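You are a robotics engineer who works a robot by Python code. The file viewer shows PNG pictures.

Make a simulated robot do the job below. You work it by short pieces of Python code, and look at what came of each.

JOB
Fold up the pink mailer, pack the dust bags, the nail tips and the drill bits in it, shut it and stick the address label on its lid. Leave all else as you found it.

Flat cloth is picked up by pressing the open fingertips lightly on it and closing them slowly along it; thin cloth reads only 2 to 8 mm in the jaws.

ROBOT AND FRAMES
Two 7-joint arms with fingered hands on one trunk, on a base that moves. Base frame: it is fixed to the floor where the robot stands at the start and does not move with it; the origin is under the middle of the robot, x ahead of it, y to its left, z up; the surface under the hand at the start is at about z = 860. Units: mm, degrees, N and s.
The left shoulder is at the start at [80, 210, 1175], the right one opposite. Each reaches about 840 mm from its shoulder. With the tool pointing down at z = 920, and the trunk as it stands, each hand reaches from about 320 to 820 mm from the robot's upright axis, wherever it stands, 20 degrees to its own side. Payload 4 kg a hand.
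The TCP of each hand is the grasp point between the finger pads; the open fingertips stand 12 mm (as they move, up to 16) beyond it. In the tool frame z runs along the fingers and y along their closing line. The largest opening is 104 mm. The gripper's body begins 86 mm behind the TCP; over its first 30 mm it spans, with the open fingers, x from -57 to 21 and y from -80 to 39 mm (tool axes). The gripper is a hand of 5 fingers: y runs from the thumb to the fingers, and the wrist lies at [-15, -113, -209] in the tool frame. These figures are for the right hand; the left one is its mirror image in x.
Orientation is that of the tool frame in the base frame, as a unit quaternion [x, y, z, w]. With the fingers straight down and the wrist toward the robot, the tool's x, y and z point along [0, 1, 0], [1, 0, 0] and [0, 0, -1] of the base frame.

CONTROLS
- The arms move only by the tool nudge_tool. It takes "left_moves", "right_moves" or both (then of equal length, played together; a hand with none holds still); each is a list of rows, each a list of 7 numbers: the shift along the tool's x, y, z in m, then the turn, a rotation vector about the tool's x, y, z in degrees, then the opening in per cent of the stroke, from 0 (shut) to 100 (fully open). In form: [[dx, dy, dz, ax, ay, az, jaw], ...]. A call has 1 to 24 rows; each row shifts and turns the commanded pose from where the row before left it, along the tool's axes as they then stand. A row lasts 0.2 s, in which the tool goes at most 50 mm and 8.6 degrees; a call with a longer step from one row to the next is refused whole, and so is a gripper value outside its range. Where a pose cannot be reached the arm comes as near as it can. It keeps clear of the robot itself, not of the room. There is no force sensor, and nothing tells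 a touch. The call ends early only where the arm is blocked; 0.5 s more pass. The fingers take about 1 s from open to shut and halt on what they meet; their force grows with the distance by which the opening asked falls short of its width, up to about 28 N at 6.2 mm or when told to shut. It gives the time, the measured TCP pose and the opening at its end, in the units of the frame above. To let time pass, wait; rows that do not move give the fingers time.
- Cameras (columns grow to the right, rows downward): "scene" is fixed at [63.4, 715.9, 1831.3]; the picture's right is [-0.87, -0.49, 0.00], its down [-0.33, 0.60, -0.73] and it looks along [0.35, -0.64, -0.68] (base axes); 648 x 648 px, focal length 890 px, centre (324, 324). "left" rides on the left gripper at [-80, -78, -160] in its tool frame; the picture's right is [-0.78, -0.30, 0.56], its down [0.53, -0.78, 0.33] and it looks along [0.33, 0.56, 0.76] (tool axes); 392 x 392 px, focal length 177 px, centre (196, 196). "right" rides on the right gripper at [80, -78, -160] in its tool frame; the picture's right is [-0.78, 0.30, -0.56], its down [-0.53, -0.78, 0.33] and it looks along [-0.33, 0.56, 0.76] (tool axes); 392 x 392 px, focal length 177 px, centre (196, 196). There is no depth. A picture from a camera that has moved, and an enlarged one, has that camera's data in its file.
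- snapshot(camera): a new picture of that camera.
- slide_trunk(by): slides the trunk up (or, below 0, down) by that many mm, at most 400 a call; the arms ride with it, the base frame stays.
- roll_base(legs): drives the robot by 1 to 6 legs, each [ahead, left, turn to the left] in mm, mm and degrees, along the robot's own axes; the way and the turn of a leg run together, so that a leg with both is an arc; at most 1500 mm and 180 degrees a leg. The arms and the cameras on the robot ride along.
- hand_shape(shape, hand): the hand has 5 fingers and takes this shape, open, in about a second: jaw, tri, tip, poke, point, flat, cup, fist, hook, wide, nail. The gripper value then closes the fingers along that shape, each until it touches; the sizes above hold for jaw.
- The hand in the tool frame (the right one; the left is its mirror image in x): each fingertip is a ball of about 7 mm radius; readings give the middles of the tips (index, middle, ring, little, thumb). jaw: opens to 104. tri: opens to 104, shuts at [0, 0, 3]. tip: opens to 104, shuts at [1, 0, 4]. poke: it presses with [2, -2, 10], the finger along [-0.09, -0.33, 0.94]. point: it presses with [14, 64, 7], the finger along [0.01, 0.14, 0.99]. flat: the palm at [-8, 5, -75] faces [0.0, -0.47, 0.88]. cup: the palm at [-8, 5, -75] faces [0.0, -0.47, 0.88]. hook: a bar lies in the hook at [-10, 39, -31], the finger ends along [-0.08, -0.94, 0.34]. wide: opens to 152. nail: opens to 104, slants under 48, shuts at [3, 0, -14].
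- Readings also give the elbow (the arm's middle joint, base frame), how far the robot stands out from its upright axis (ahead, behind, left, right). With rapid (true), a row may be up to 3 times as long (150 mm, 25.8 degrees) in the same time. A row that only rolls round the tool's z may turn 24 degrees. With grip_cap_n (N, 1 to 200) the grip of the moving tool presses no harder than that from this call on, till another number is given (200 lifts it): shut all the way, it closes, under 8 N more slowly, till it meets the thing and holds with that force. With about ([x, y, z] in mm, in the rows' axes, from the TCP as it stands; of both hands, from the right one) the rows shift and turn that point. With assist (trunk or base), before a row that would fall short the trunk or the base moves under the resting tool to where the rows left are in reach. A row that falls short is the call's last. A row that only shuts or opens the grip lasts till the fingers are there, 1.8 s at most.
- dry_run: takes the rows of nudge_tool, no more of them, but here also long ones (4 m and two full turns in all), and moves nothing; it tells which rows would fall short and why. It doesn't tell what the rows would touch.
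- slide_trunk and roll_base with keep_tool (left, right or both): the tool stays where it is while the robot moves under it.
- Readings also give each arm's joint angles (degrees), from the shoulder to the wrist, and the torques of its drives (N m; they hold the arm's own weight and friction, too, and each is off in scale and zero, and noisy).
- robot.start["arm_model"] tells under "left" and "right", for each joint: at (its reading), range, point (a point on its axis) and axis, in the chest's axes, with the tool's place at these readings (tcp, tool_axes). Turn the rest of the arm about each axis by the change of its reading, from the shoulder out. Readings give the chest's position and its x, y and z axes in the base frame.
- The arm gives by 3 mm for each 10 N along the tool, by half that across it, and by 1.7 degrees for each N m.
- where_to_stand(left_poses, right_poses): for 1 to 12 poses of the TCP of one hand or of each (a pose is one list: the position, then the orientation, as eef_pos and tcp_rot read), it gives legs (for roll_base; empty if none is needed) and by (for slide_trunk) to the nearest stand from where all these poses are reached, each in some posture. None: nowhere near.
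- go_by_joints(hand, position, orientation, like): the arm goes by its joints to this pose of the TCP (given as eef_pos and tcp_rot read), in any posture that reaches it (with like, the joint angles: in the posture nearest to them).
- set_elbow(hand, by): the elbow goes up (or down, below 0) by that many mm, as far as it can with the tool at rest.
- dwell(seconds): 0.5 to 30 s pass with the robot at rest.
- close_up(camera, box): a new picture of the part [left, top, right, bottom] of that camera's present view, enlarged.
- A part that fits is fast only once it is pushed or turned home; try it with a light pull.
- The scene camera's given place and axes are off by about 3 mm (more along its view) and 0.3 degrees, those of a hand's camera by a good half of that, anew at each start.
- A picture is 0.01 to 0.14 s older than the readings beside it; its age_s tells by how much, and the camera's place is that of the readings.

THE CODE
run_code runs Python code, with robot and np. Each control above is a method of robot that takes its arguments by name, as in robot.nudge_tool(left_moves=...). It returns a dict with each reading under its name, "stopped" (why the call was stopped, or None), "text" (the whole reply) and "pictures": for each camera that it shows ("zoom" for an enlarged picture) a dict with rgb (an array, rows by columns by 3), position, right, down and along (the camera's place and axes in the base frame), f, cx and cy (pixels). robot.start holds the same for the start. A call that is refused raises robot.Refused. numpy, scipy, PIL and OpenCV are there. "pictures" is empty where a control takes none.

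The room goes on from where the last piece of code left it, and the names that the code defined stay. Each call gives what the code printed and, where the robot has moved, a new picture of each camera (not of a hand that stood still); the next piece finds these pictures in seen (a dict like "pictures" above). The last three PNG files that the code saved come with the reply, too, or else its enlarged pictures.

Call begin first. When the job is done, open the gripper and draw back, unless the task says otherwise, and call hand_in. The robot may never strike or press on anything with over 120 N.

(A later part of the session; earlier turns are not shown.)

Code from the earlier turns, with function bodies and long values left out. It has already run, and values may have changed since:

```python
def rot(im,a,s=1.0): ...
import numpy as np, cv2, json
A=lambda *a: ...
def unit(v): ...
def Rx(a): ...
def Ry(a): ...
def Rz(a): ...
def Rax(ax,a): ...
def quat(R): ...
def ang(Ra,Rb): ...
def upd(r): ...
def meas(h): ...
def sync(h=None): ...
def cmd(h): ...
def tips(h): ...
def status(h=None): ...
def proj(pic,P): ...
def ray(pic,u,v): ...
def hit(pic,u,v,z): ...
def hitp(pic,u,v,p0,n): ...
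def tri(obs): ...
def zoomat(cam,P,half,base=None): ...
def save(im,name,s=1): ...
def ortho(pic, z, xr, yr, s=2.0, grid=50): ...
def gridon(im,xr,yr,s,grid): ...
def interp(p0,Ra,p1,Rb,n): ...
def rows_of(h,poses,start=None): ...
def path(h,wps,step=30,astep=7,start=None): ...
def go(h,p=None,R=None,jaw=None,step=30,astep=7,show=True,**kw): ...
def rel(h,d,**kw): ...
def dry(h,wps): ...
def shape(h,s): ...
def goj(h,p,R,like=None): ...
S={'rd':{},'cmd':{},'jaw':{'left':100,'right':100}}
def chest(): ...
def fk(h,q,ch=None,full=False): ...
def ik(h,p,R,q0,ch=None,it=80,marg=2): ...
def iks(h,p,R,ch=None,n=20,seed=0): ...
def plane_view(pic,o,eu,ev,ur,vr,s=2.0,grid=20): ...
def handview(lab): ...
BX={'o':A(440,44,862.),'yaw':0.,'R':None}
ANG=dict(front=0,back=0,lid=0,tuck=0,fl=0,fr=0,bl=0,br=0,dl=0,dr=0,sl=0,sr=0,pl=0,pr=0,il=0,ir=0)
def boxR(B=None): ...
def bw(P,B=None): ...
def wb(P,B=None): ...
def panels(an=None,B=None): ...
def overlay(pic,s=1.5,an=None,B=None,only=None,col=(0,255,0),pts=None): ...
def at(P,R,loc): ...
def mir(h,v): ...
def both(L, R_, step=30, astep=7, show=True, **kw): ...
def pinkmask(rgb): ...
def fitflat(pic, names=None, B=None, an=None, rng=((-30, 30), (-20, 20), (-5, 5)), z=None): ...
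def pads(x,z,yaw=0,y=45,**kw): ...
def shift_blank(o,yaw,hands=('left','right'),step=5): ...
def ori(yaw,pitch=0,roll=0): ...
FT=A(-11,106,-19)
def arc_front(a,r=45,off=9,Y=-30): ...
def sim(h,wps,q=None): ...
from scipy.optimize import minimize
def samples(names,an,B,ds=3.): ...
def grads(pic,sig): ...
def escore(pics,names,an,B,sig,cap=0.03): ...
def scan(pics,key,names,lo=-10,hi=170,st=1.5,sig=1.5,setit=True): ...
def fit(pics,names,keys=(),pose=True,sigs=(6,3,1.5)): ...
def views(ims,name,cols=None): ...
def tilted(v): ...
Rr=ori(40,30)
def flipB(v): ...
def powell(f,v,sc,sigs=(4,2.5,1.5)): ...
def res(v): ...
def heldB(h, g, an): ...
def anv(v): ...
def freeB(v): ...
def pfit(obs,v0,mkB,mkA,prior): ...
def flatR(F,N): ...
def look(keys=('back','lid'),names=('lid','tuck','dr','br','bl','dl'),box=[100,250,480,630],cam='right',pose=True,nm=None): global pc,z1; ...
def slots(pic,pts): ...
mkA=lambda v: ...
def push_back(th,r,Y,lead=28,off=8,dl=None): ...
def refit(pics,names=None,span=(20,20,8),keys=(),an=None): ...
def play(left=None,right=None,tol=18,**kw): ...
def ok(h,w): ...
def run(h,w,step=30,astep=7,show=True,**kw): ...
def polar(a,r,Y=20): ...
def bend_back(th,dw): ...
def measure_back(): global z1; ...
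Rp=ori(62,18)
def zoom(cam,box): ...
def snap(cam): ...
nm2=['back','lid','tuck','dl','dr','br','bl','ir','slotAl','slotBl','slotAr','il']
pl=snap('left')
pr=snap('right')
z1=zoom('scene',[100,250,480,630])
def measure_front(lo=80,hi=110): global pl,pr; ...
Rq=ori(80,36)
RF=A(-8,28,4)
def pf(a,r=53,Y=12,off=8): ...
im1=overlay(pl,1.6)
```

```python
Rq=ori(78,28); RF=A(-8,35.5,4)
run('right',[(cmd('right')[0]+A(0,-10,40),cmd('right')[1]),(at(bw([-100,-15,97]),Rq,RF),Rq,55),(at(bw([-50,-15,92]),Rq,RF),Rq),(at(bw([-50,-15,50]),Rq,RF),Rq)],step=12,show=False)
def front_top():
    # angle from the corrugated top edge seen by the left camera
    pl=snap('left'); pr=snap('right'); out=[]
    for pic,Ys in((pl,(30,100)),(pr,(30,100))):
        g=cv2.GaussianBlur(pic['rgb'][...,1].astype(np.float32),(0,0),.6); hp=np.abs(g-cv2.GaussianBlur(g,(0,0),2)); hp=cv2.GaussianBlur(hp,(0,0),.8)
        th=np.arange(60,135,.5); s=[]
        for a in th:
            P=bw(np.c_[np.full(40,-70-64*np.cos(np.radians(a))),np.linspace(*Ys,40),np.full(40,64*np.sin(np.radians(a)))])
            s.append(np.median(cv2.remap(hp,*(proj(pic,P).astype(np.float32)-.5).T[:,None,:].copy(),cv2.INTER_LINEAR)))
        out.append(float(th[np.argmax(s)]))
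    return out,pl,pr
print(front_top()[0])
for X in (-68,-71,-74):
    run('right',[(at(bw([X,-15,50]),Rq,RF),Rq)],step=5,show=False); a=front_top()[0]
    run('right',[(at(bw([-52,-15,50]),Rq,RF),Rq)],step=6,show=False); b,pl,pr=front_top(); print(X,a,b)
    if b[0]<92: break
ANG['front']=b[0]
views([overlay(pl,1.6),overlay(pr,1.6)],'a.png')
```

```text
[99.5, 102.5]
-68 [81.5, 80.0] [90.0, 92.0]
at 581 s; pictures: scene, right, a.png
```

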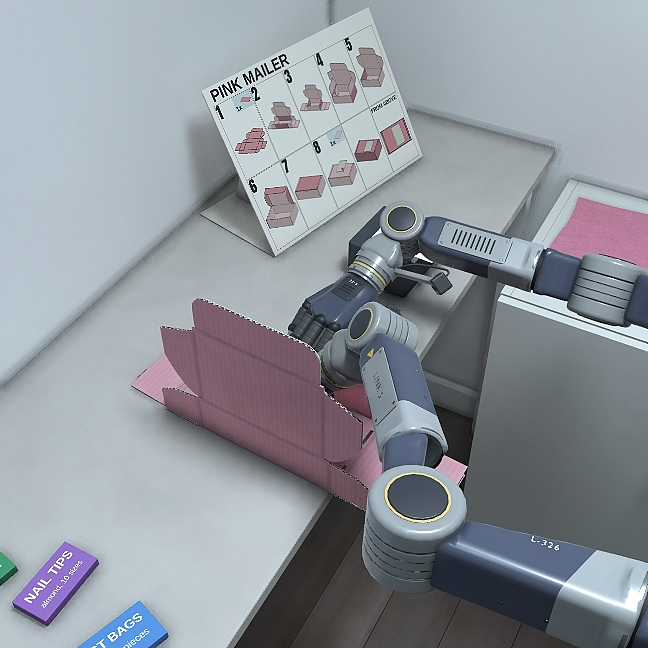

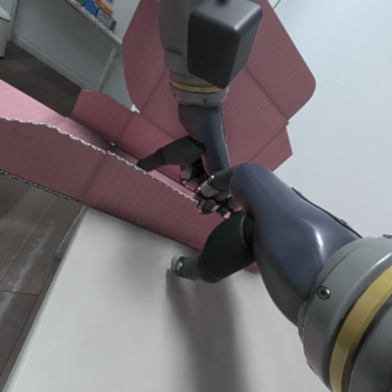

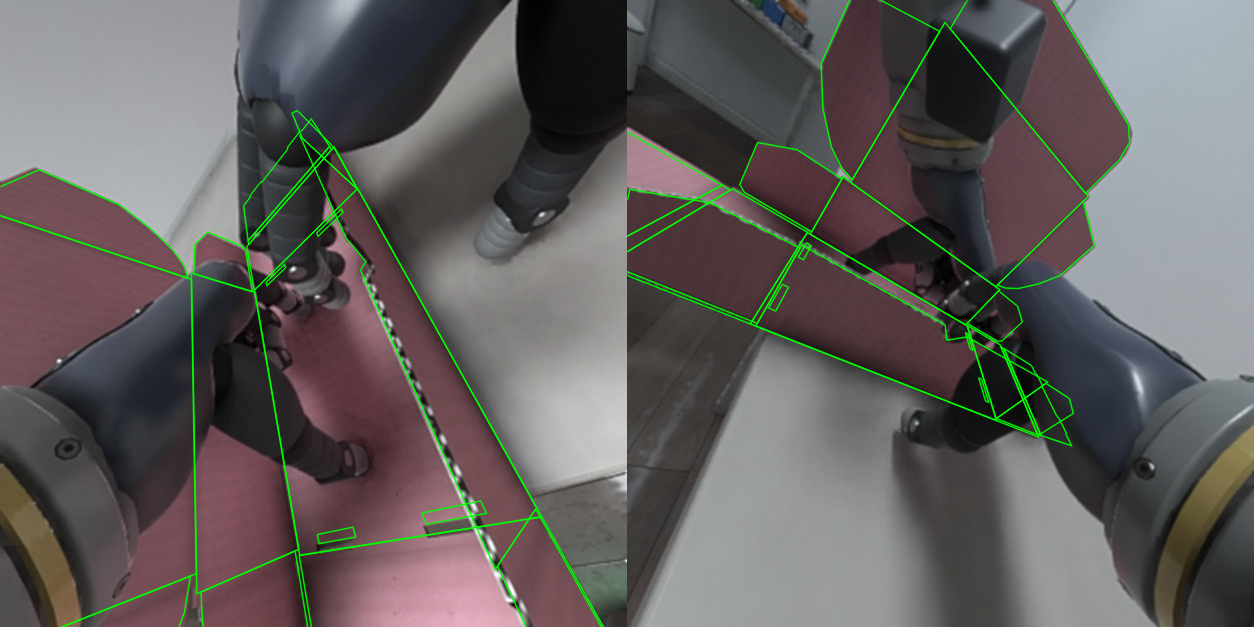

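```python
run('right',[(cmd('right')[0]+A(0,0,50),cmd('right')[1]),(cmd('right')[0]+A(-30,-70,70),cmd('right')[1])],step=12,show=False)
Rl=cmd('left')[1]
run('left',[(cmd('left')[0]+A(0,0,25),Rl)],step=5,show=False)
run('left',[(cmd('left')[0]+A(0,0,75),Rl),([250,40,1000],Rl),([200,200,1020],ori(-10,20))],show=False)
shape('right','tip'); shape('left','flat')
z1=zoom('scene',[100,250,480,630]); pr=snap('right'); pl=snap('left')
nmA=['floor','front','fl','fr','sl','il','ir','back','lid','tuck','dl','dr','br','bl','slotBl']
fit([z1,pr,pl],nmA,keys=['back','lid','front'],sigs=(3,1.3))
Rr=Rz(BX['yaw'])@ori(0,0)
run('right',[(bw([-20,10,110]),Rr,72),(bw([0,10,95]),Rr),(bw([0,10,22]),Rr)],step=15,show=False)
run('right',[(bw([0,10,1]),Rr)],step=4); print(wb(tips('right')).round(0),S['rd']['right_joint torques'])
views([overlay(z1,1),overlay(pl,1.65)],'a.png')
```

```text
left hand would fall short: row 3 (row 3: the arm would meet the robot's body; short by 33.0 mm and 5.0 degrees; the last pose is in reach with the trunk moved by -50.0 mm; with assist the robot looks for a place from which the rows are in reach)
left fingertips at the last pose, as now bent (base frame): [[254.0, 191.0, 1037.0], [182.0, 213.0, 1063.0], [179.0, 230.0, 1070.0], [178.0, 241.0, 1075.0], [146.0, 211.0, 998.0]]
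Traceback (most recent call last):
  File "code79", line 4, in <module>
    run('left',[(cmd('left')[0]+A(0,0,75),Rl),([250,40,1000],Rl),([200,200,1020],ori(-10,20))],show=False)
    ~~~^^^^^^^^^^^^^^^^^^^^^^^^^^^^^^^^^^^^^^^^^^^^^^^^^^^^^^^^^^^^^^^^^^^^^^^^^^^^^^^^^^^^^^^^^^^^^^^^^^^
  File "code68", line 17, in run
    for i in [0]: ok(h,[(x[0] if x[0] is not None else cmd(h)[0],x[1]) for x in w])
                  ~~^^^^^^^^^^^^^^^^^^^^^^^^^^^^^^^^^^^^^^^^^^^^^^^^^^^^^^^^^^^^^^^
  File "code68", line 15, in ok
    if not t.startswith('every row'): print(t); raise RuntimeError('dry')
                                                ^^^^^^^^^^^^^^^^^^^^^^^^^
RuntimeError: dry
at 587 s; pictures: scene, right, left
```

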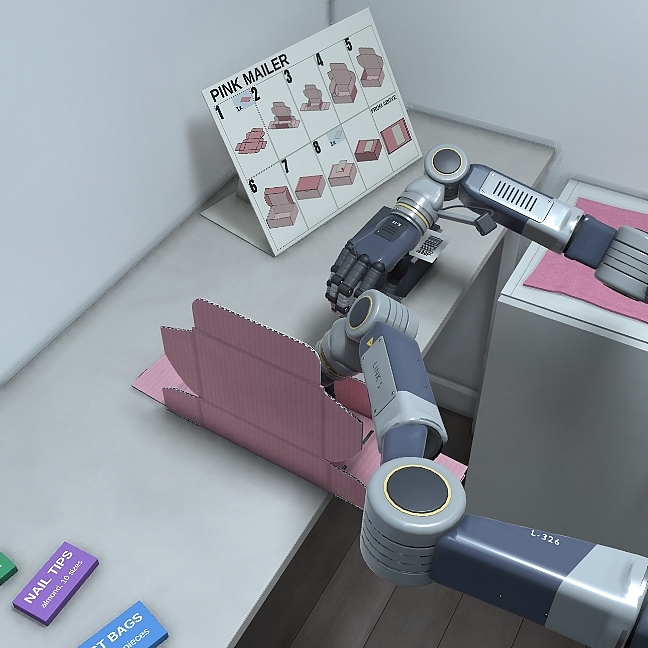

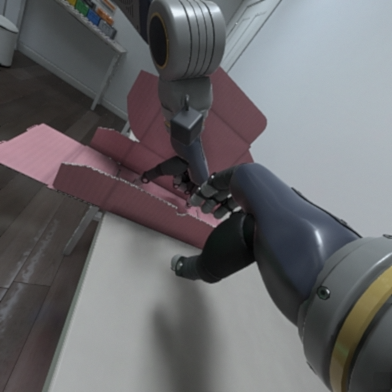

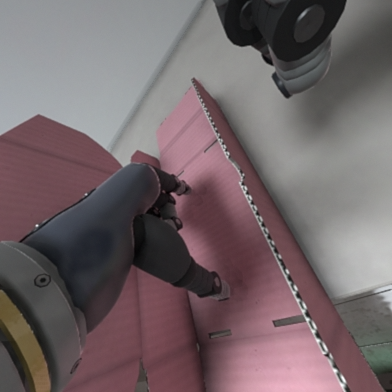

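```python
lib5=r'''
KN=[(12,36,-80),(-9,38,-80),(-28,34,-81),(-46,27,-84)]; TB=(3,-27,-100)
HS={'j100':[[(8,50,-36),(6,58,-11),(6,59,3)],[(-10,69,-40),(-11,70,-11),(-11,59,4)],[(-28,64,-42),(-28,66,-14),(-28,60,0)],[(-44,48,-50),(-43,55,-32),(-43,57,-19)],[(2,-40,-53),(1,-50,-18),(0,-60,2)]],
'j50':[[(8,46,-34),(6,44,-10),(6,33,4)],[(-10,60,-34),(-11,50,-8),(-11,33,4)],[(-28,55,-37),(-27,48,-12),(-27,34,0)],[(-44,40,-46),(-43,41,-26),(-42,36,-12)],[(2,-36,-52),(1,-36,-18),(0,-33,3)]],
'j0':[[(9,26,-35),(8,17,-10),(7,6,4)],[(-10,40,-29),(-11,22,-6),(-11,5,4)],[(-28,36,-33),(-28,20,-10),(-27,4,0)],[(-44,26,-43),(-43,17,-24),(-43,7,-12)],[(2,-19,-50),(1,-7,-17),(0,-5,3)]],
'flat':[[(12,67,-51),(12,84,-32),(12,93,-21)],[(-10,75,-50),(-11,96,-30),(-11,106,-19)],[(-30,68,-52),(-32,87,-34),(-32,98,-24)],[(-50,52,-58),(-53,66,-44),(-54,75,-34)],[(25,7,-66),(35,39,-57),(41,56,-46)]],
'wide':[[(8,70,-52),(6,84,-29),(6,84,-12)],[(-10,81,-57),(-11,88,-28),(-11,83,-12)],[(-28,76,-58),(-27,84,-30),(-27,80,-13)],[(-45,58,-62),(-45,70,-47),(-45,74,-33)],[(6,-42,-54),(8,-62,-25),(9,-80,-8)]]}
CURL=[[(-9,42,-30),(-9,13,-27),(-9,-3,-44)],[(-27,38,-34),(-26,11,-31),(-26,-6,-50)],[(-43,30,-43),(-39,8,-40),(-37,-9,-55)]]
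NAIL={45:[[(4,62,-42),(2,49,-19),(2,30,-14)],[(2,-43,-52),(1,-46,-21),(1,-29,-15)]],0:[[(5,44,-34),(4,26,-16),(3,5,-13)],[(2,-33,-52),(1,-25,-21),(1,-7,-15)]]}
def hand_sph(h,shp,j,p,R):
    if shp in('jaw','tip','tri','nail','poke'):
        if shp=='poke': j=0
        F=(A(HS['j0'])+(A(HS['j50'])-A(HS['j0']))*j/50) if j<50 else (A(HS['j50'])+(A(HS['j100'])-A(HS['j50']))*(j-50)/50)
        if shp in('tip','nail','poke'): F[1:4]=CURL; F[0,1:,0]-=4
        if shp=='tri': F[2:4]=CURL[1:]
        if shp=='nail' and j<48: F[[0,4]]=A(NAIL[0])+(A(NAIL[45])-A(NAIL[0]))*j/45
        if shp=='poke': F[4]=[(6,-37,-50),(9,-10,-26),(11,1,-38)]
    else: F=A(HS[shp])
    C=[];r=[];nm=[]
    def cap(a,b,ra,rb,n,name):
        for t in np.linspace(0,1,n): C.append(A(a)+(A(b)-A(a))*t); r.append(ra+(rb-ra)*t); nm.append(name)
    for i,n in enumerate(['idx','mid','ring','lit']):
        cap(KN[i],F[i,0],10.5,9,5,n+'1'); cap(F[i,0],F[i,1],9,8.5,3,n+'2'); cap(F[i,1],F[i,2],8.5,7.5,3,n+'tip')
        cap(A(KN[i])+A(0,-8,-4),(KN[i][0]*.7-5,-38,-116),13,17,7,'palm')
    cap(TB,F[4,0],15,12,5,'th1'); cap(F[4,0],F[4,1],10,9,4,'th2'); cap(F[4,1],F[4,2],9,7.5,3,'thtip')
    cap((-15,-70,-152),(-15,-113,-209),40,52,4,'wrist'); cap((80,-82,-166),(80,-82,-166),25,25,1,'cam'); cap((75,-86,-170),(10,-92,-180),10,10,4,'cam')
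    C=A(C)*(A(-1,1,1) if h=='left' else 1)
    return (R@C.T).T+p, A(r), nm
def polydist(Q,P):
    n=unit(np.cross(P[1]-P[0],P[-1]-P[0])); e1=unit(P[1]-P[0]); e2=np.cross(n,e1)
    q=np.c_[(Q-P[0])@e1,(Q-P[0])@e2]; pp=np.c_[(P-P[0])@e1,(P-P[0])@e2]; hh=(Q-P[0])@n
    a=pp[None]; b=np.roll(pp,-1,0)[None]; d=b-a; t=np.clip(((q[:,None]-a)*d).sum(-1)/(d*d).sum(-1),0,1)
    de=np.linalg.norm(q[:,None]-a-t[...,None]*d,axis=-1).min(1)
    cr=((a[...,1]>q[:,None,1])!=(b[...,1]>q[:,None,1]))&(q[:,None,0]<a[...,0]+(q[:,None,1]-a[...,1])*d[...,0]/(d[...,1]+1e-12))
    return np.hypot(np.where(cr.sum(1)%2==1,0,de),hh)
OBST={'table':((400,-760,825),(920,1500,861)),'disp':((450,-430,861),(592,-305,938)),'purple':((425,497,861),(600,950,925)),'board':((690,-720,861),(910,-295,1180))}
def clear(h,p,R,shp=None,j=None,an=None,other=None,lim=8,skip=(),B=None):
    C,r,nm=hand_sph(h,shp or S['rd'][h+'_shape'],S['jaw'][h] if j is None else j,A(p),R); out={}
    for n,P in panels(an,B).items():
        if n.startswith('slot') or n in skip: continue
        d=polydist(C,P)-r-.8; i=d.argmin(); out[n]=(d[i],nm[i])
    for n,(lo,hi) in OBST.items():
        if n in skip: continue
        d=np.linalg.norm(np.maximum(0,np.maximum(A(lo)-C,C-A(hi))),axis=1)-r; i=d.argmin(); out[n]=(d[i],nm[i])
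    o='left' if h=='right' else 'right'
    if other is not False:
        C2,r2,nm2=hand_sph(o,*(other or (S['rd'][o+'_shape'],S['jaw'][o],*cmd(o))))
        D=np.linalg.norm(C[:,None]-C2[None],axis=-1)-r[:,None]-r2[None]; i,k=np.unravel_index(D.argmin(),D.shape); out['hand']=(D[i,k]-10,nm[i]+'/'+nm2[k])
    return ' '.join('%s:%s%+.0f'%(n,v[1],v[0]) for n,v in out.items() if v[0]<lim)
'''
open('lib5.py','w').write(lib5); exec(lib5)
print(clear('left',*cmd('left')))
run('left',[(cmd('left')[0]+A(0,0,75),Rl),([290,30,1000],Rl)],show=False)
r=upd(robot.roll_base(legs=[[-90,0,0]])); sync(); print(S['rd']['robot x, y, heading'])
run('left',[([210,200,1000],ori(-10,20))],show=False)
shape('right','tip'); shape('left','flat')
z1=zoom('scene',[100,250,480,630]); pr=snap('right'); pl=snap('left')
nmA=['floor','front','fl','fr','sl','il','ir','back','lid','tuck','dl','dr','br','bl','slotBl']
fit([z1,pr,pl],nmA,keys=['back','lid','front'],sigs=(3,1.3))
views([overlay(z1,1),overlay(pl,1.65)],'a.png')
Rr=ori(48,10); ph=bw([0,-12,12])
print('holder',clear('right',ph,Rr,'tip',85,other=False))
def ear_pose(h,which,phi,r=45,z=34,side=1,down=22,yawdeg=None,off=8):
    sx=1 if which=='b' else -1; f=np.radians(phi)
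    P=A(sx*(70-r*np.sin(f)+off*np.cos(f)),side*(105.5+r*np.cos(f)+off*np.sin(f)),z)
    a=np.radians(np.interp(phi,[0,60,130],[28,20,0]) if yawdeg is None else yawdeg); dn=np.radians(down)
    F=A(-sx*np.sin(a)*np.cos(dn),-side*np.cos(a)*np.cos(dn),-np.sin(dn))
    N=A(-side if h=='left' else side,0,0)
    R=boxR()@flatR(F,N); return at(bw(P),R,mir(h,FT)),R
for wh in 'bf':
    for phi in (-15,0,30,60,90,110,130):
        an={**ANG,wh+'l':max(0,phi)}
        if wh=='f': an['bl']=92
        print(wh,phi,clear('left',*ear_pose('left',wh,phi),an=an,other=('tip',85,ph,Rr)))
```

```text
[-252.7, 33.9, -0.1]
fit [500.3  15.5 862. ] 86.6 {'back': 87.4, 'lid': 2.6, 'front': 92.3} 0.59
holder floor:thtip-8 table:thtip-6
b -15 bl:idxtip+7
b 0 bl:idxtip-4
b 30 bl:idxtip-3 il:littip+0
b 60 bl:midtip-1 sl:littip+4 pl:littip+0 il:littip-0
b 90 bl:midtip-0 sl:littip-1 pl:littip+4 il:lit2+6
b 110 bl:midtip+0 sl:littip-1
b 130 bl:midtip+1 sl:littip-2
f -15 
f 0 fl:midtip+1
f 30 fl:midtip+1 pl:littip+6 il:littip+3
f 60 fl:midtip+0 sl:littip-2 pl:littip-3 il:littip-2
f 90 fl:idxtip-0 sl:littip-2 pl:lit2+3 il:lit2+7
f 110 fl:idxtip-3 sl:littip-2
f 130 fl:idxtip-5 sl:littip-2
at 598 s; pictures: scene, right, left, a.png
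```

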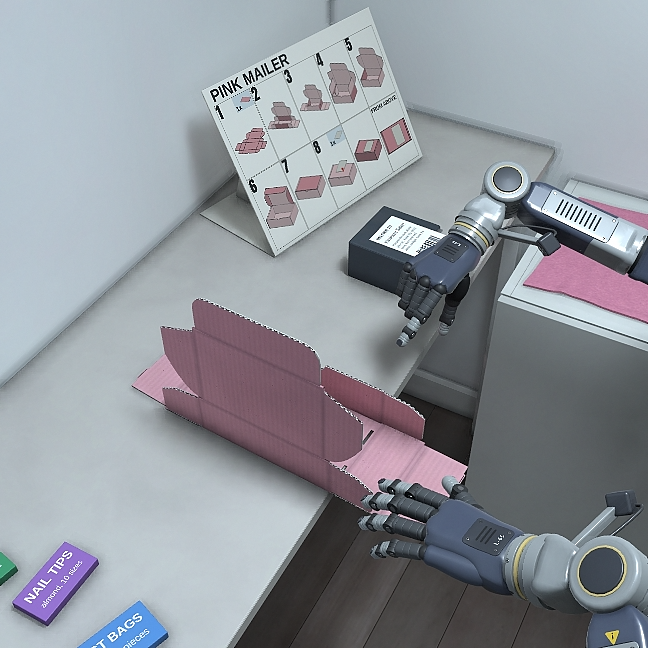

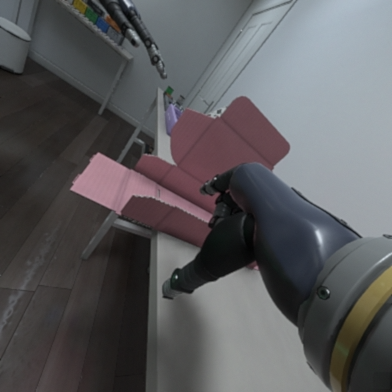

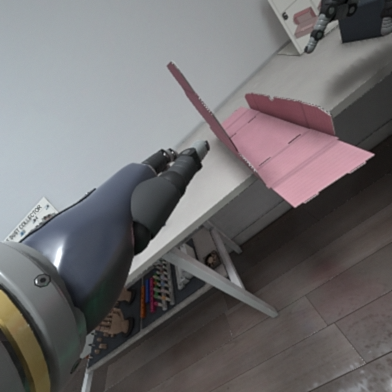

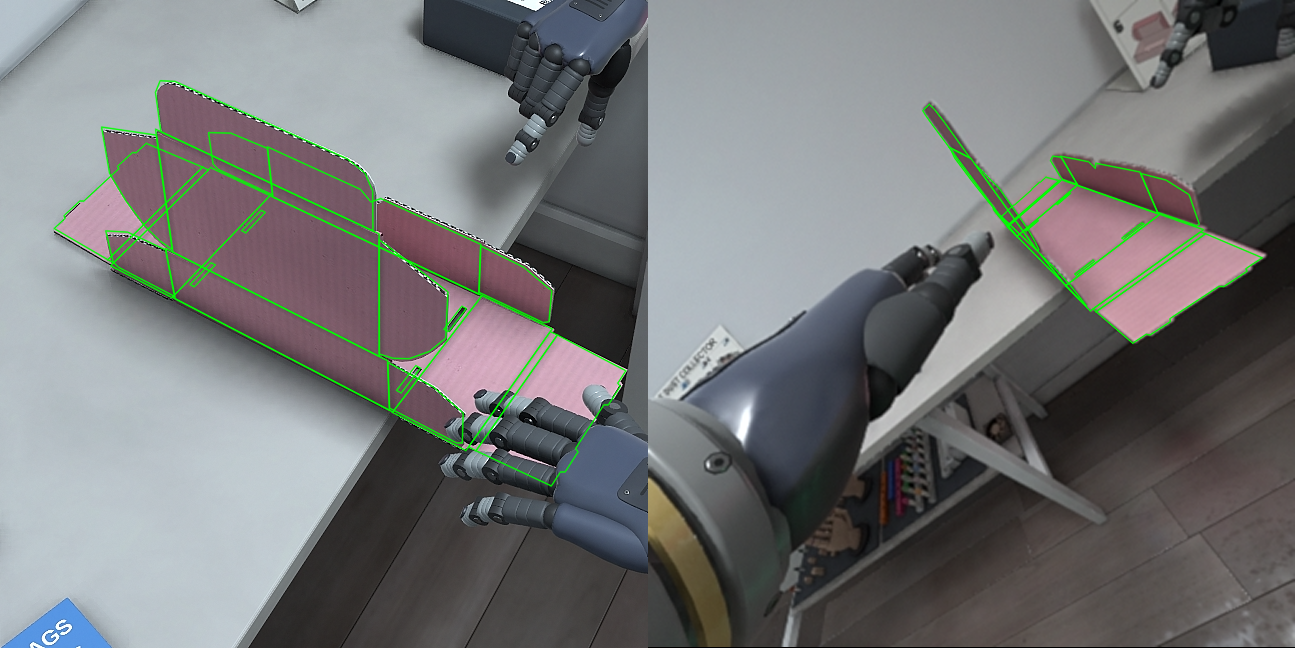

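```python
r=upd(robot.roll_base(legs=[[30,0,0]])); sync(); print(S['rd']['robot x, y, heading'])
Rr=ori(42,1); ph=bw([0,-8,12])
print('holder',clear('right',ph,Rr,'tip',90,other=False), dry('right',[(ph+A(0,0,100),Rr),(ph-A(0,0,10),Rr)])[:200])
for wh in 'bf':
    for phi in (-15,0,30,60,90,110,130):
        an={**ANG,wh+'l':max(0,phi)}
        if wh=='f': an['bl']=92
        print(wh,phi,clear('left',*ear_pose('left',wh,phi,z=41,down=24),an=an,other=('tip',90,ph,Rr),lim=12))
w=[ear_pose('left','b',-25,r=75,z=60,down=24)]+[ear_pose('left','b',phi,z=41,down=24) for phi in (-20,0,30,60,90,110,130)]
print(dry('left',w))
```

```text
[-221.4, 38.1, -0.3]
holder floor:thtip+1 table:thtip+2 every row is in reach
right fingertips at the last pose, as now bent (base frame): [[550.0, 53.0, 863.0], [511.0, 6.0, 911.0], [519.0, -9.0, 919.0], [526.0, -18.0, 925.0], [463.0, -25.0, 861.0]]
b -15 bl:idxtip+8
b 0 bl:midtip-2
b 30 bl:midtip-2 il:littip+9
b 60 bl:midtip-1 sl:littip+11 pl:littip+9 il:littip+9
b 90 bl:midtip-0 sl:littip+8 pl:littip+11
b 110 bl:midtip+0 sl:littip+7
b 130 bl:midtip+1 sl:littip+7
f -15 
f 0 fl:midtip+1
f 30 fl:midtip+1 pl:littip+12 il:littip+9
f 60 fl:midtip+1 sl:littip+6 pl:littip+6 il:littip+6
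f 90 fl:midtip-0 sl:littip+6 pl:littip+11
f 110 fl:midtip-1 sl:littip+6
f 130 fl:midtip-1 sl:littip+7
every row is in reach
left fingertips at the last pose, as now bent (base frame): [[420.0, 47.0, 928.0], [421.0, 51.0, 903.0], [404.0, 50.0, 887.0], [372.0, 45.0, 877.0], [391.0, 39.0, 973.0]]
at 599 s; pictures: scene, right, left
```

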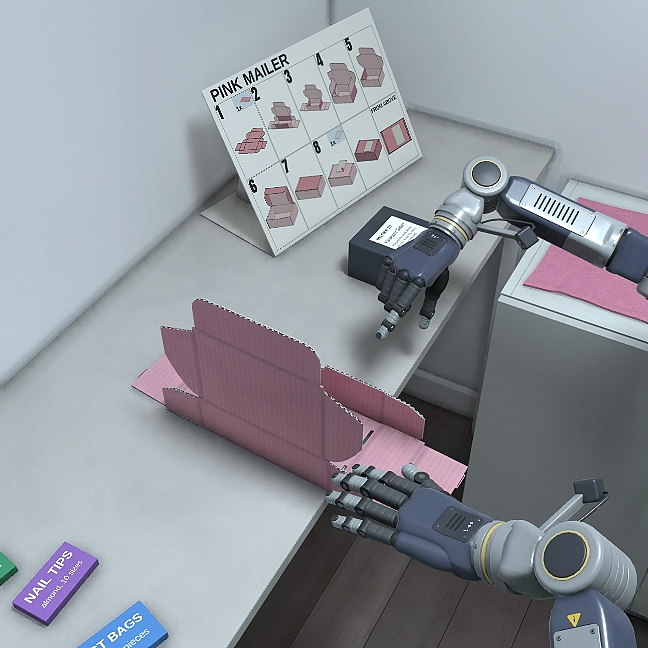

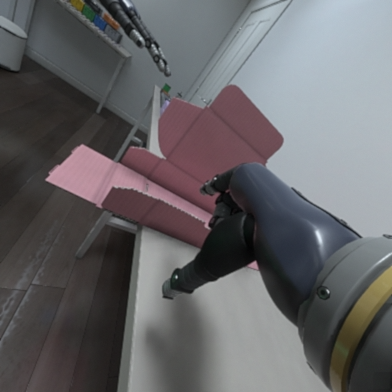

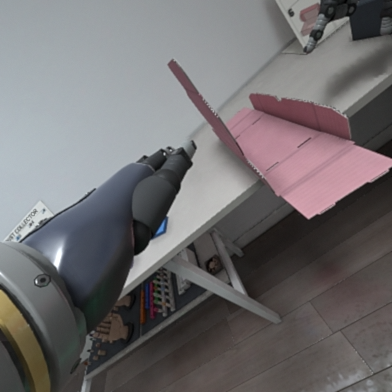

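```python
def pcheck(h,w,lim=6,**kw):
    worst={}
    for i,(p,R,j) in enumerate(path(h,w,20,8)):
        for t in clear(h,p,R,j=j,lim=lim,**kw).split():
            n=t.split(':')[0]; import re; d=int(re.search(r'[+-]\d+$',t).group())
            if n not in worst or d<worst[n][0]: worst[n]=(d,t+'@%d'%i)
    s=' '.join(v[1] for v in worst.values()); 
    if s: print('pcheck',h,s)
    return min([v[0] for v in worst.values()]+[99])
def safe(h,w,minc=2,lim=6,ckw={},**kw):
    if pcheck(h,w,lim=lim,**ckw)<minc: raise RuntimeError('clearance')
    return run(h,w,**kw)
safe('right',[(cmd('right')[0]+A(0,0,30),cmd('right')[1],90),(ph+A(0,0,100),Rr),(ph+A(0,0,10),Rr)],show=False)
run('right',[(ph+A(0,0,-12),Rr)],step=4); print(wb(tips('right')).round(0),S['rd']['right_joint torques'])
def EP(wh,phi,**kw): return ear_pose('left',wh,phi,**{**dict(z=41,down=24),**kw})
safe('left',[EP('b',-25,r=85,z=90),EP('b',-22,r=48)])
run('left',[EP('b',phi) for phi in range(-10,91,10)],step=5); print(wb(tips('left')).round(0))
ANG['bl']=90; pr=snap('right'); pl=snap('left'); views([overlay(pl,1.6),overlay(pr,1.6)],'a.png')
```

```text
right pos [508.   17.  871.5] err [-0.3  2.   9.5] aerr [-0.5  0.3 -0. ] open 95.4 tip q [-0.8, 83.5, -75.1, 19.5, 90.4, -54.4, -28.1] elb [154.9, -191.3, 1080.9]
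[[ 41. -46.   6.]
 [ -8. -11.  57.]
 [-21. -20.  64.]
 [-29. -27.  70.]
 [-39.  32.   7.]] [-1.04, 8.82, -0.06, 1.45, -0.3, -0.37, -0.23]
left pos [279.7  74.3 955.6] err [ 3.5  0.3 -0.1] aerr [ 0.1 -0.4 -0. ] open 0.3 flat q [64.0, 42.1, -84.7, 114.9, 48.6, -42.9, 103.2] elb [-74.6, 433.6, 896.4]
left pos [317.7 -21.8 945.2] err [ 0.9  0.  -0.5] aerr [ 0.  -0.1 -0.1] open 0.3 flat q [25.5, 35.2, -69.3, 107.9, 1.2, -58.5, 133.4] elb [2.6, 335.2, 872.1]
[[ 24. 113.  66.]
 [ 26. 112.  40.]
 [ 25. 130.  24.]
 [ 23. 163.  16.]
 [ 22. 143. 111.]]
at 617 s; pictures: scene, right, left, a.png
```

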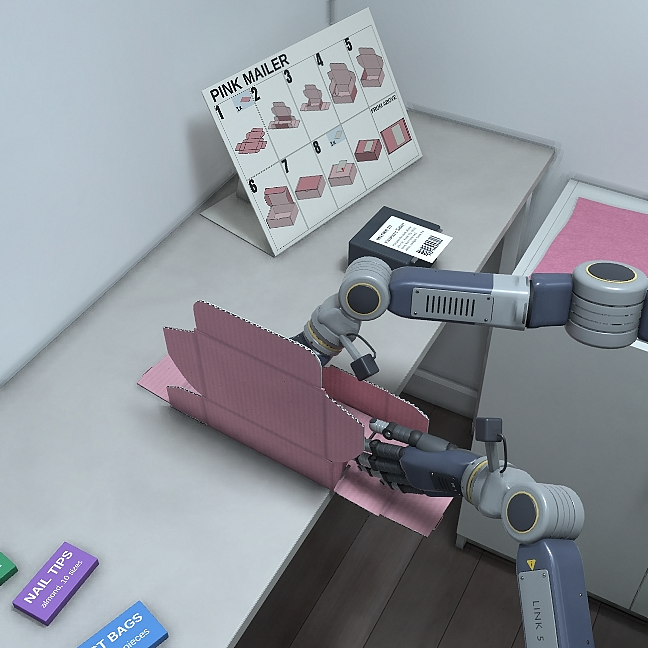

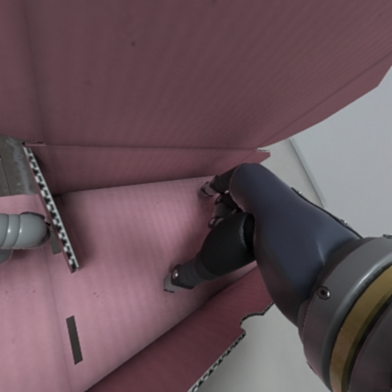

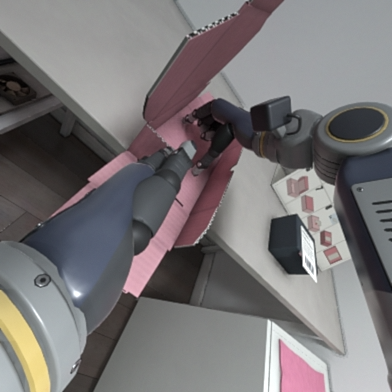

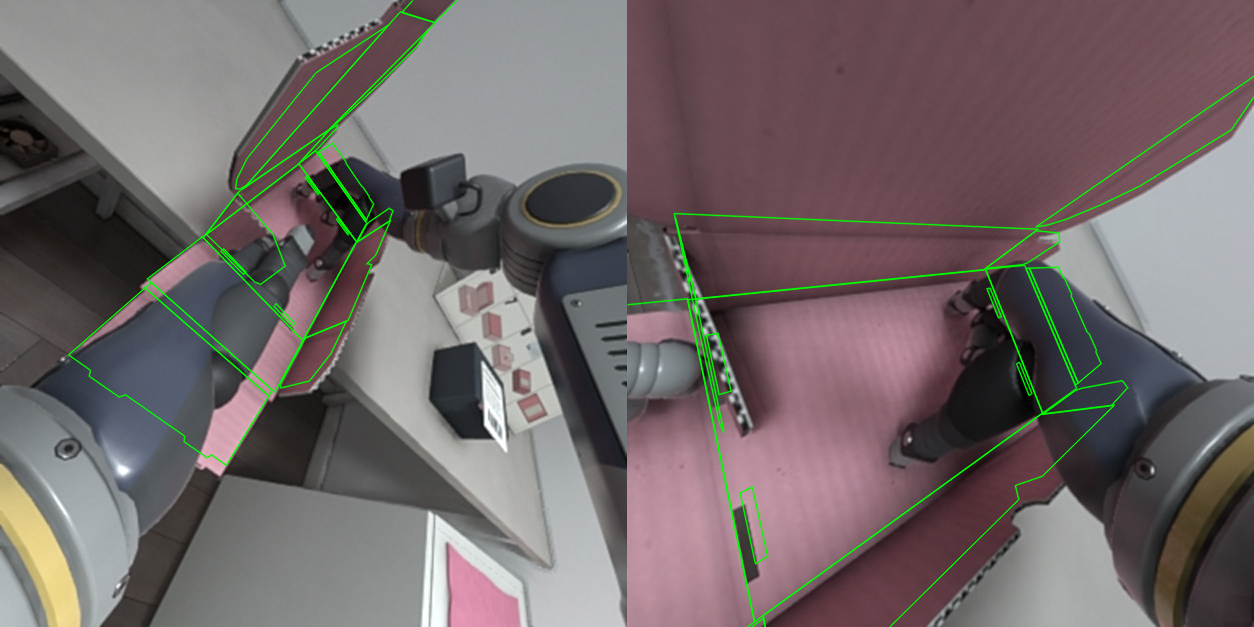

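```python
z1=zoom('scene',[100,250,480,630])
nmB=['floor','front','fl','ir','back','lid','tuck','dl','dr','br','slotBl','il']
refit([z1,pr,pl],nmB,span=(6,6,2),keys=['back','front'])
def edge_scan(pic,key,name,i0,i1,lo,hi,st=1.):
    g=cv2.GaussianBlur(pic['rgb'][...,1].astype(np.float32),(0,0),.6); hp=cv2.GaussianBlur(np.abs(g-cv2.GaussianBlur(g,(0,0),2.5)),(0,0),1.2)
    th=np.arange(lo,hi,st); s=[]
    for a in th:
        P=panels({**ANG,key:a})[name]; Q=P[i0]+np.outer(np.linspace(0,1,30),P[i1]-P[i0])
        s.append(np.mean(np.sqrt(cv2.remap(hp,*(proj(pic,Q).astype(np.float32)-.5).T[:,None,:].copy(),cv2.INTER_LINEAR))))
    a=float(th[np.argmax(s)]); ANG[key]=a; return a,round(float(max(s)),1)
print(edge_scan(pr,'bl','bl',3,4,60,150))
run('left',[EP('b',phi) for phi in (100,110,119,126)],step=5,show=False); upd(robot.dwell(seconds=4))
pr=snap('right'); print(edge_scan(pr,'bl','bl',3,4,100,150)); im1=overlay(pr,1.6)
run('left',[EP('b',phi) for phi in (110,90,70)],step=6,show=False)
pr=snap('right'); print(edge_scan(pr,'bl','bl',3,4,60,150))
views([im1,overlay(pr,1.6)],'a.png')
```

```text
fit [503.3   7.8 862. ] 88.9 {'back': 87.9, 'front': 94.7} 0.41
(94.0, 4.7)
(131.0, 3.0)
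(92.0, 3.6)
at 627 s; pictures: scene, right, left, a.png
```

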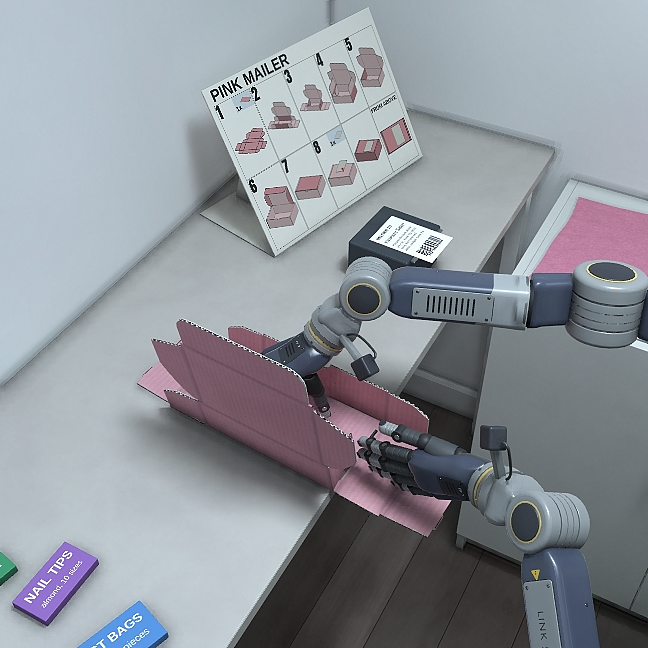

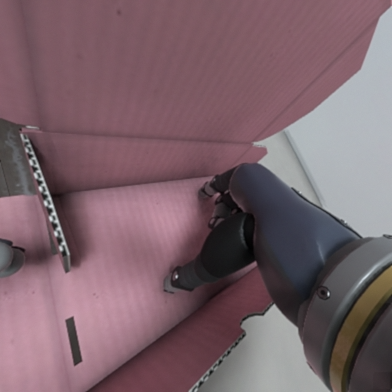

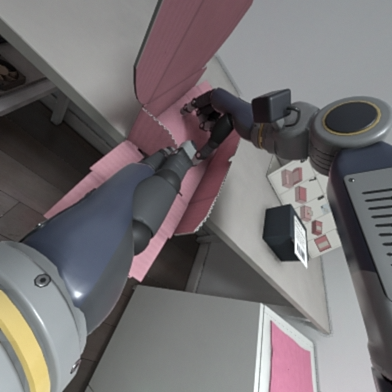

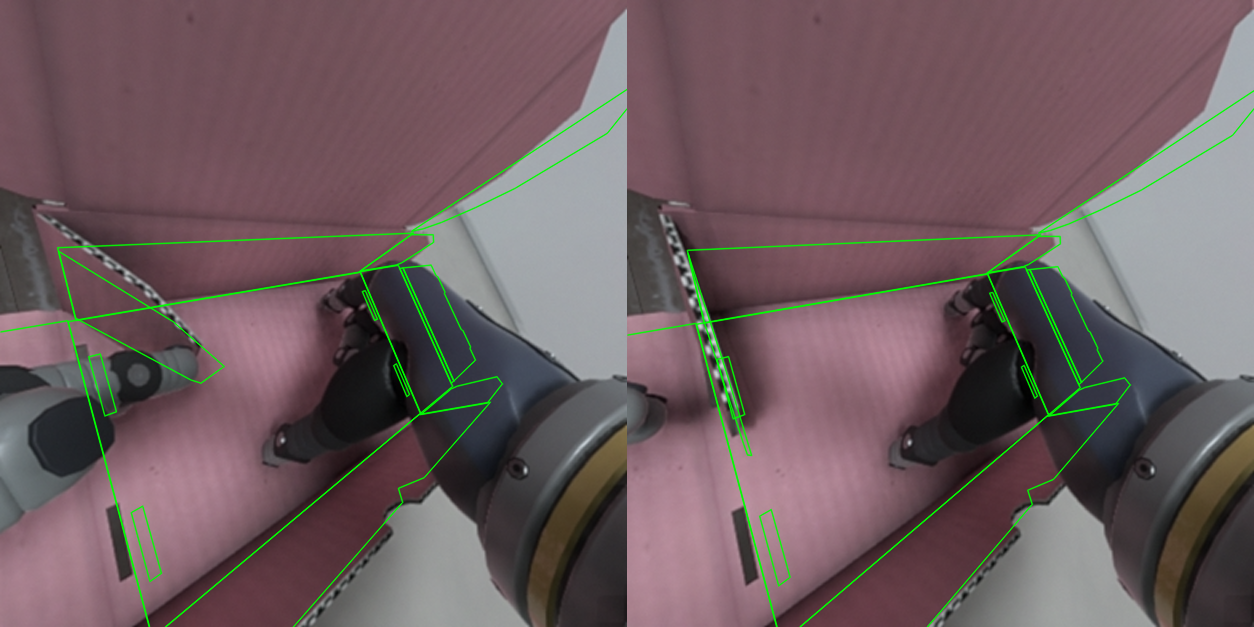

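```python
zr=zoom('right',[0,110,282,392]); z1=zoom('scene',[250,370,490,610]); zl=zoom('left',[30,70,270,310])
def axes_img(pic,s):
    im=cv2.resize(pic['rgb'],None,fx=s,fy=s,interpolation=cv2.INTER_CUBIC); return im
a=ortho(zr,862,(360,660),(-90,110),2.6,20); b=ortho(z1,862,(230,530),(-90,110),2.6,20); c=ortho(zl,862,(230,530),(-90,110),2.6,20)
views([a,b,c],'a.png')
```

```text
at 627 s; pictures: a.png
```

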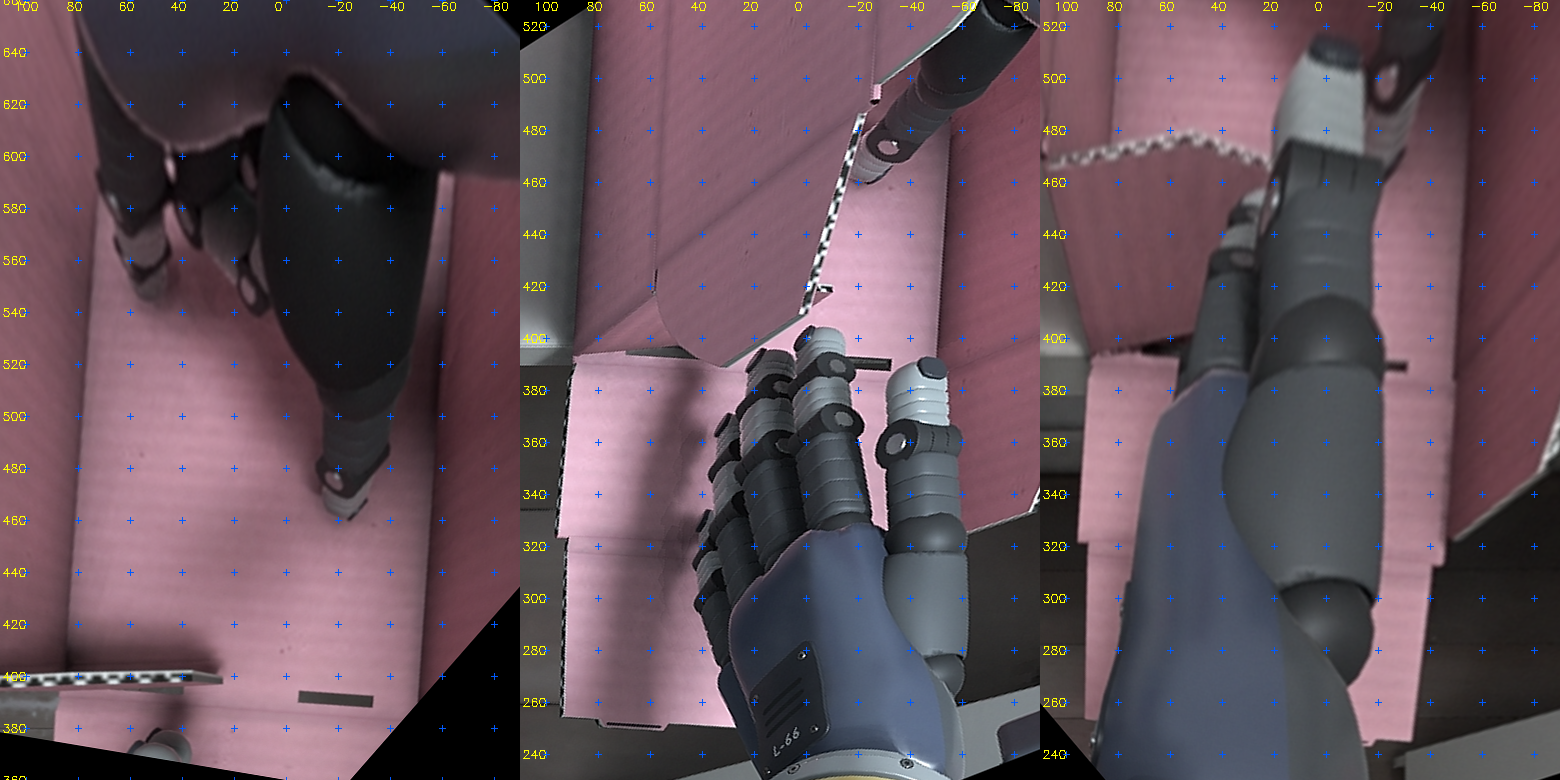

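```python
def pscore(pics,P,T,W,sig,cap=0.03):
    tot=0
    for pic in pics:
        okk=((P-pic['position'])@pic['along'])>20
        uv=proj(pic,P); d=proj(pic,P+T)-uv; d/=np.linalg.norm(d,axis=1,keepdims=True)+1e-9
        g=cv2.remap(grads(pic,sig),*(uv.astype(np.float32)-.5).T[:,None,:].copy(),cv2.INTER_LINEAR)[0]
        gn=np.hypot(g[:,0]*d[:,1]-g[:,2]*d[:,0],g[:,1]*d[:,1]-g[:,3]*d[:,0]); gt=np.hypot(g[:,0]*d[:,0]+g[:,2]*d[:,1],g[:,1]*d[:,0]+g[:,3]*d[:,1])
        tot+=np.sum(np.tanh(np.maximum(gn-gt,0)/cap)*okk*W)/W.sum()
    return tot/len(pics)
def pose_fit(pics,names=('slotAl','slotBl','slotAr','slotBr','il','sl','ir','sr','floor'),span=(9,9,3),cap=0.06):
    B0=dict(o=A(0,0,0),yaw=0); Ps=[];Ts=[];Ws=[]
    for n in names:
        P,T=samples([n],ANG,B0); Ps.append(P);Ts.append(T);Ws.append(np.full(len(P),3. if n.startswith('slot') else 1.))
    P=np.vstack(Ps);T=np.vstack(Ts);W=np.concatenate(Ws)
    f=lambda v,sg: pscore(pics,P@Rz(v[2]).T+A(v[0],v[1],862),T@Rz(v[2]).T,W,sg,cap)
    v0=A(BX['o'][0],BX['o'][1],BX['yaw']); G=lambda s,st: np.arange(-s,s+1e-6,st)
    c=sorted([(f(v0+A(a,b,w),2.5),a,b,w) for a in G(span[0],span[0]/3) for b in G(span[1],span[1]/3) for w in G(span[2],span[2]/2)])[::-1][:4]
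    out=[]
    for _,a,b,w in c:
        v=v0+A(a,b,w)
        for sg in (2.5,1.3):
            r=minimize(lambda v:-f(v,sg),v,method='Nelder-Mead',options=dict(initial_simplex=v+np.r_[[0*v],np.diag([1,1,.4])*sg*.7],xatol=.1,fatol=1e-4)); v=r.x
        out.append((-r.fun,v.tolist()))
    s,v=max(out); BX.update(o=A(v[0],v[1],862),yaw=v[2],R=None); print('pose',np.round(v,1),round(s,2))
BX.update(o=A(496,11,862),yaw=86.5)
for pcs in ([zr],[z1],[zl],[zr,z1,zl]): pose_fit(pcs,span=(4,4,2))
z2=zoom('scene',[100,250,480,630]); ANG.update(lid=2); scan([z2],'back',['lid','tuck','dr','dl','br'],lo=65,hi=100); fit([z2],['lid','tuck','dr','dl','br','back'],keys=['back','lid'],pose=False,sigs=(3,1.3))
print(edge_scan(zr,'bl','bl',4,5,60,150),edge_scan(zr,'front','front',4,5,70,110),edge_scan(z2,'front','fl',4,5,70,110))
views([overlay(z2,1),overlay(zr,1.65)],'a.png')
```

```text
pose [499.7   8.9  85.9] 0.32
pose [493.8  12.9  86.3] 0.23
pose [495.9  12.2  85.9] 0.42
pose [495.1  11.6  86. ] 0.3
back [(77.0, 0.54), (68.0, 0.3), (87.5, 0.28)]
fit [495.1  11.6 862. ] 86.0 {'back': 78.6, 'lid': 0.3} 0.6
(99.0, 5.4) (88.0, 2.3) (88.0, 6.5)
at 627 s; pictures: a.png
```

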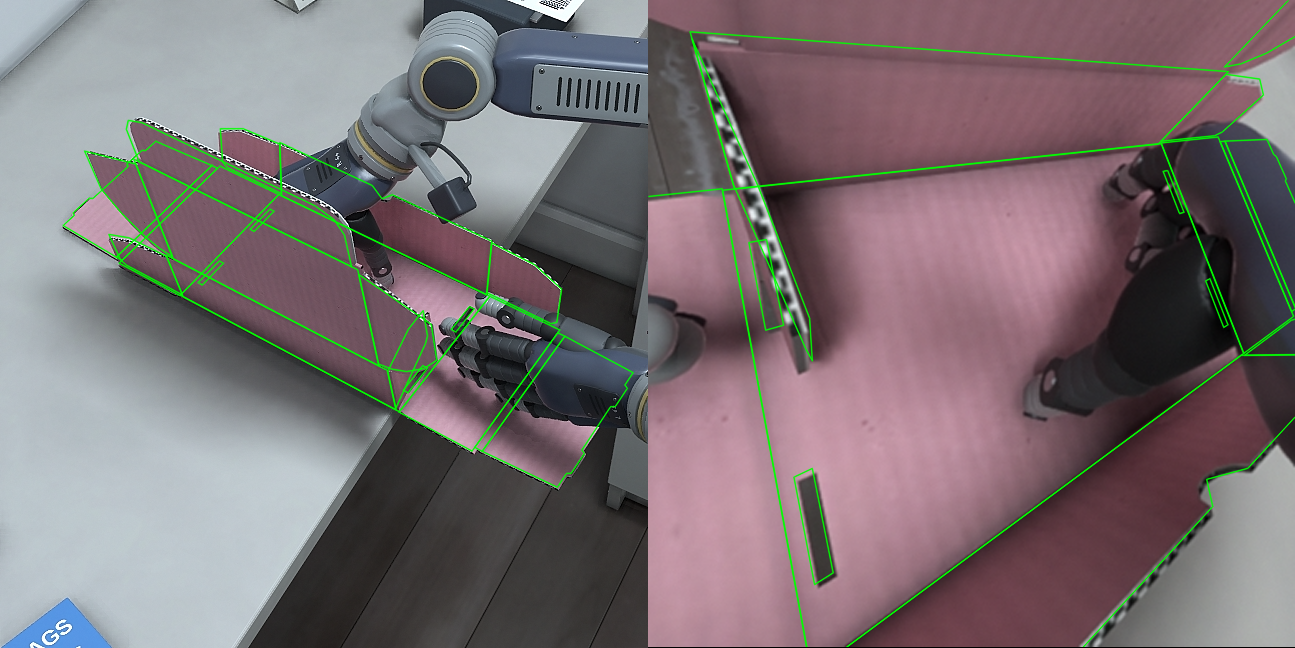

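```python
ANG.update(bl=98,front=88)
safe('left',[(cmd('left')[0]+A(-75,0,10),cmd('left')[1]),EP('f',-5,r=100,z=50),EP('f',-22,r=85,z=41),EP('f',-22,r=48)],step=15)
run('left',[EP('f',phi,r=r_,z=39) for phi,r_ in ((-10,48),(0,48),(15,48),(30,46),(45,44),(60,41),(75,38),(90,36))],step=5,show=False)
zr=zoom('right',[0,110,282,392]); z1=zoom('scene',[250,370,490,610]); ANG['fl']=90; pose_fit([zr,z1],span=(6,6,3))
run('left',[EP('f',phi,r=r_,z=39) for phi,r_ in ((100,42),(110,49),(121,56))],step=4,show=False); upd(robot.dwell(seconds=6)); print(wb(tips('left')).round(0))
zr=zoom('right',[0,110,282,392]); print(edge_scan(zr,'front','front',4,5,70,110),edge_scan(zr,'fl','fl',4,5,100,150)); im1=overlay(zr,1.6)
run('left',[EP('f',phi,r=r_,z=39) for phi,r_ in ((105,56),(90,56),(70,56))],step=6,show=False)
zr=zoom('right',[0,110,282,392]); z2=zoom('scene',[250,330,490,570]); print(edge_scan(zr,'front','front',4,5,70,110),edge_scan(zr,'fl','fl',4,5,60,150))
views([im1,overlay(zr,1.6),overlay(z2,.95)],'a.png')
```

```text
left hand would fall short: row 2, 3, 4 (row 2: the arm would meet the other arm; short by 21.0 mm and 6.0 degrees; the last pose is in reach with the trunk moved by 50.0 mm; with assist the robot looks for a place from which the rows are in reach)
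left fingertips at the last pose, as now bent (base frame): [[346.0, -82.0, 927.0], [344.0, -74.0, 904.0], [326.0, -78.0, 887.0], [298.0, -93.0, 876.0], [325.0, -108.0, 969.0]]
Traceback (most recent call last):
  File "code86", line 2, in <module>
    safe('left',[(cmd('left')[0]+A(-75,0,10),cmd('left')[1]),EP('f',-5,r=100,z=50),EP('f',-22,r=85,z=41),EP('f',-22,r=48)],step=15)
    ~~~~^^^^^^^^^^^^^^^^^^^^^^^^^^^^^^^^^^^^^^^^^^^^^^^^^^^^^^^^^^^^^^^^^^^^^^^^^^^^^^^^^^^^^^^^^^^^^^^^^^^^^^^^^^^^^^^^^^^^^^^^^^^
  File "code82", line 12, in safe
    return run(h,w,**kw)
  File "code68", line 17, in run
    for i in [0]: ok(h,[(x[0] if x[0] is not None else cmd(h)[0],x[1]) for x in w])
                  ~~^^^^^^^^^^^^^^^^^^^^^^^^^^^^^^^^^^^^^^^^^^^^^^^^^^^^^^^^^^^^^^^
  File "code68", line 15, in ok
    if not t.startswith('every row'): print(t); raise RuntimeError('dry')
                                                ^^^^^^^^^^^^^^^^^^^^^^^^^
RuntimeError: dry
at 627 s; pictures: scene
```

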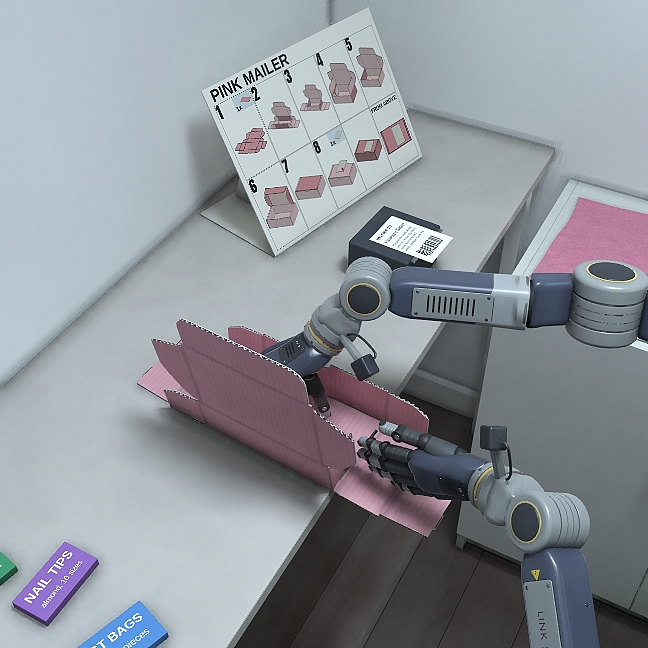

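```python
def ear_pose(h,which,phi,r=45,z=34,side=1,down=22,yawdeg=None,off=8,rho=0):
    sx=1 if which=='b' else -1; f=np.radians(phi)
    P=A(sx*(70-r*np.sin(f)+off*np.cos(f)),side*(105.5+r*np.cos(f)+off*np.sin(f)),z)
    a=np.radians(np.interp(phi,[0,60,130],[28,20,0]) if yawdeg is None else yawdeg); dn=np.radians(down)
    F=A(-sx*np.sin(a)*np.cos(dn),-side*np.cos(a)*np.cos(dn),-np.sin(dn))
    N0=unit(np.cross([0,0,1],F))*(-1 if h=='left' else 1); D=np.cross(F,N0); D*=-np.sign(D[2])
    N=N0*np.cos(np.radians(rho))+D*np.sin(np.radians(rho))
    R=boxR()@flatR(F,N); return at(bw(P),R,mir(h,FT)),R
for rho,dn,z,y0 in ((90,20,25,25),(60,18,32,20),(0,24,40,0)):
    seq=[(-22,48,y0),(0,48,y0),(30,46,y0),(60,41,y0*.7),(90,36,0),(105,46,-5),(121,56,-8)]
    w=[EP('f',p_,r=r_,z=z,down=dn,yawdeg=y_,rho=rho) for p_,r_,y_ in seq]
    print(rho,[clear('left',*x,an={**ANG,'fl':max(0,s[0])}) for x,s in zip(w,seq)])
    print(dry('left',[(cmd('left')[0]+A(-75,0,10),cmd('left')[1]),EP('f',-5,r=100,z=z+10,down=dn,yawdeg=y0,rho=rho)]+w)[:150])
```

```text
90 ['fl:ringtip+1', 'fl:midtip-1', 'fl:ringtip-4', 'fl:midtip-1', 'fl:midtip-0', 'fl:midtip-0', 'fl:midtip+0 bl:ringtip-4']
every row is in reach
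left fingertips at the last pose, as now bent (base frame): [[396.0, -21.0, 888.0], [412.0, -2.0, 887.0], [407.0, 23.0, 889.0], 
60 ['fl:ringtip+4', 'fl:ringtip-4 il:littip+5', 'fl:ringtip-2 il:littip+5', 'fl:midtip-1 sl:littip+6 pl:littip+5 il:littip+5', 'fl:midtip-0 sl:littip+5', 'fl:midtip-0 sl:littip+5', 'fl:idxtip-1 bl:ringtip-1 sl:littip+5']
every row is in reach
left fingertips at the last pose, as now bent (base frame): [[400.0, -20.0, 906.0], [412.0, -2.0, 895.0], [403.0, 19.0, 885.0], 
0 ['', 'fl:mid2-4', 'fl:midtip-2 il:littip+6', 'fl:midtip-1 sl:littip+7 pl:littip+6 il:littip+6', 'fl:midtip-0 sl:littip+6', 'fl:midtip+0 sl:littip+6', 'fl:midtip+0 sl:littip+6']
every row is in reach
left fingertips at the last pose, as now bent (base frame): [[411.0, -4.0, 927.0], [412.0, -1.0, 903.0], [394.0, 1.0, 886.0], [3
at 627 s; pictures: scene
```

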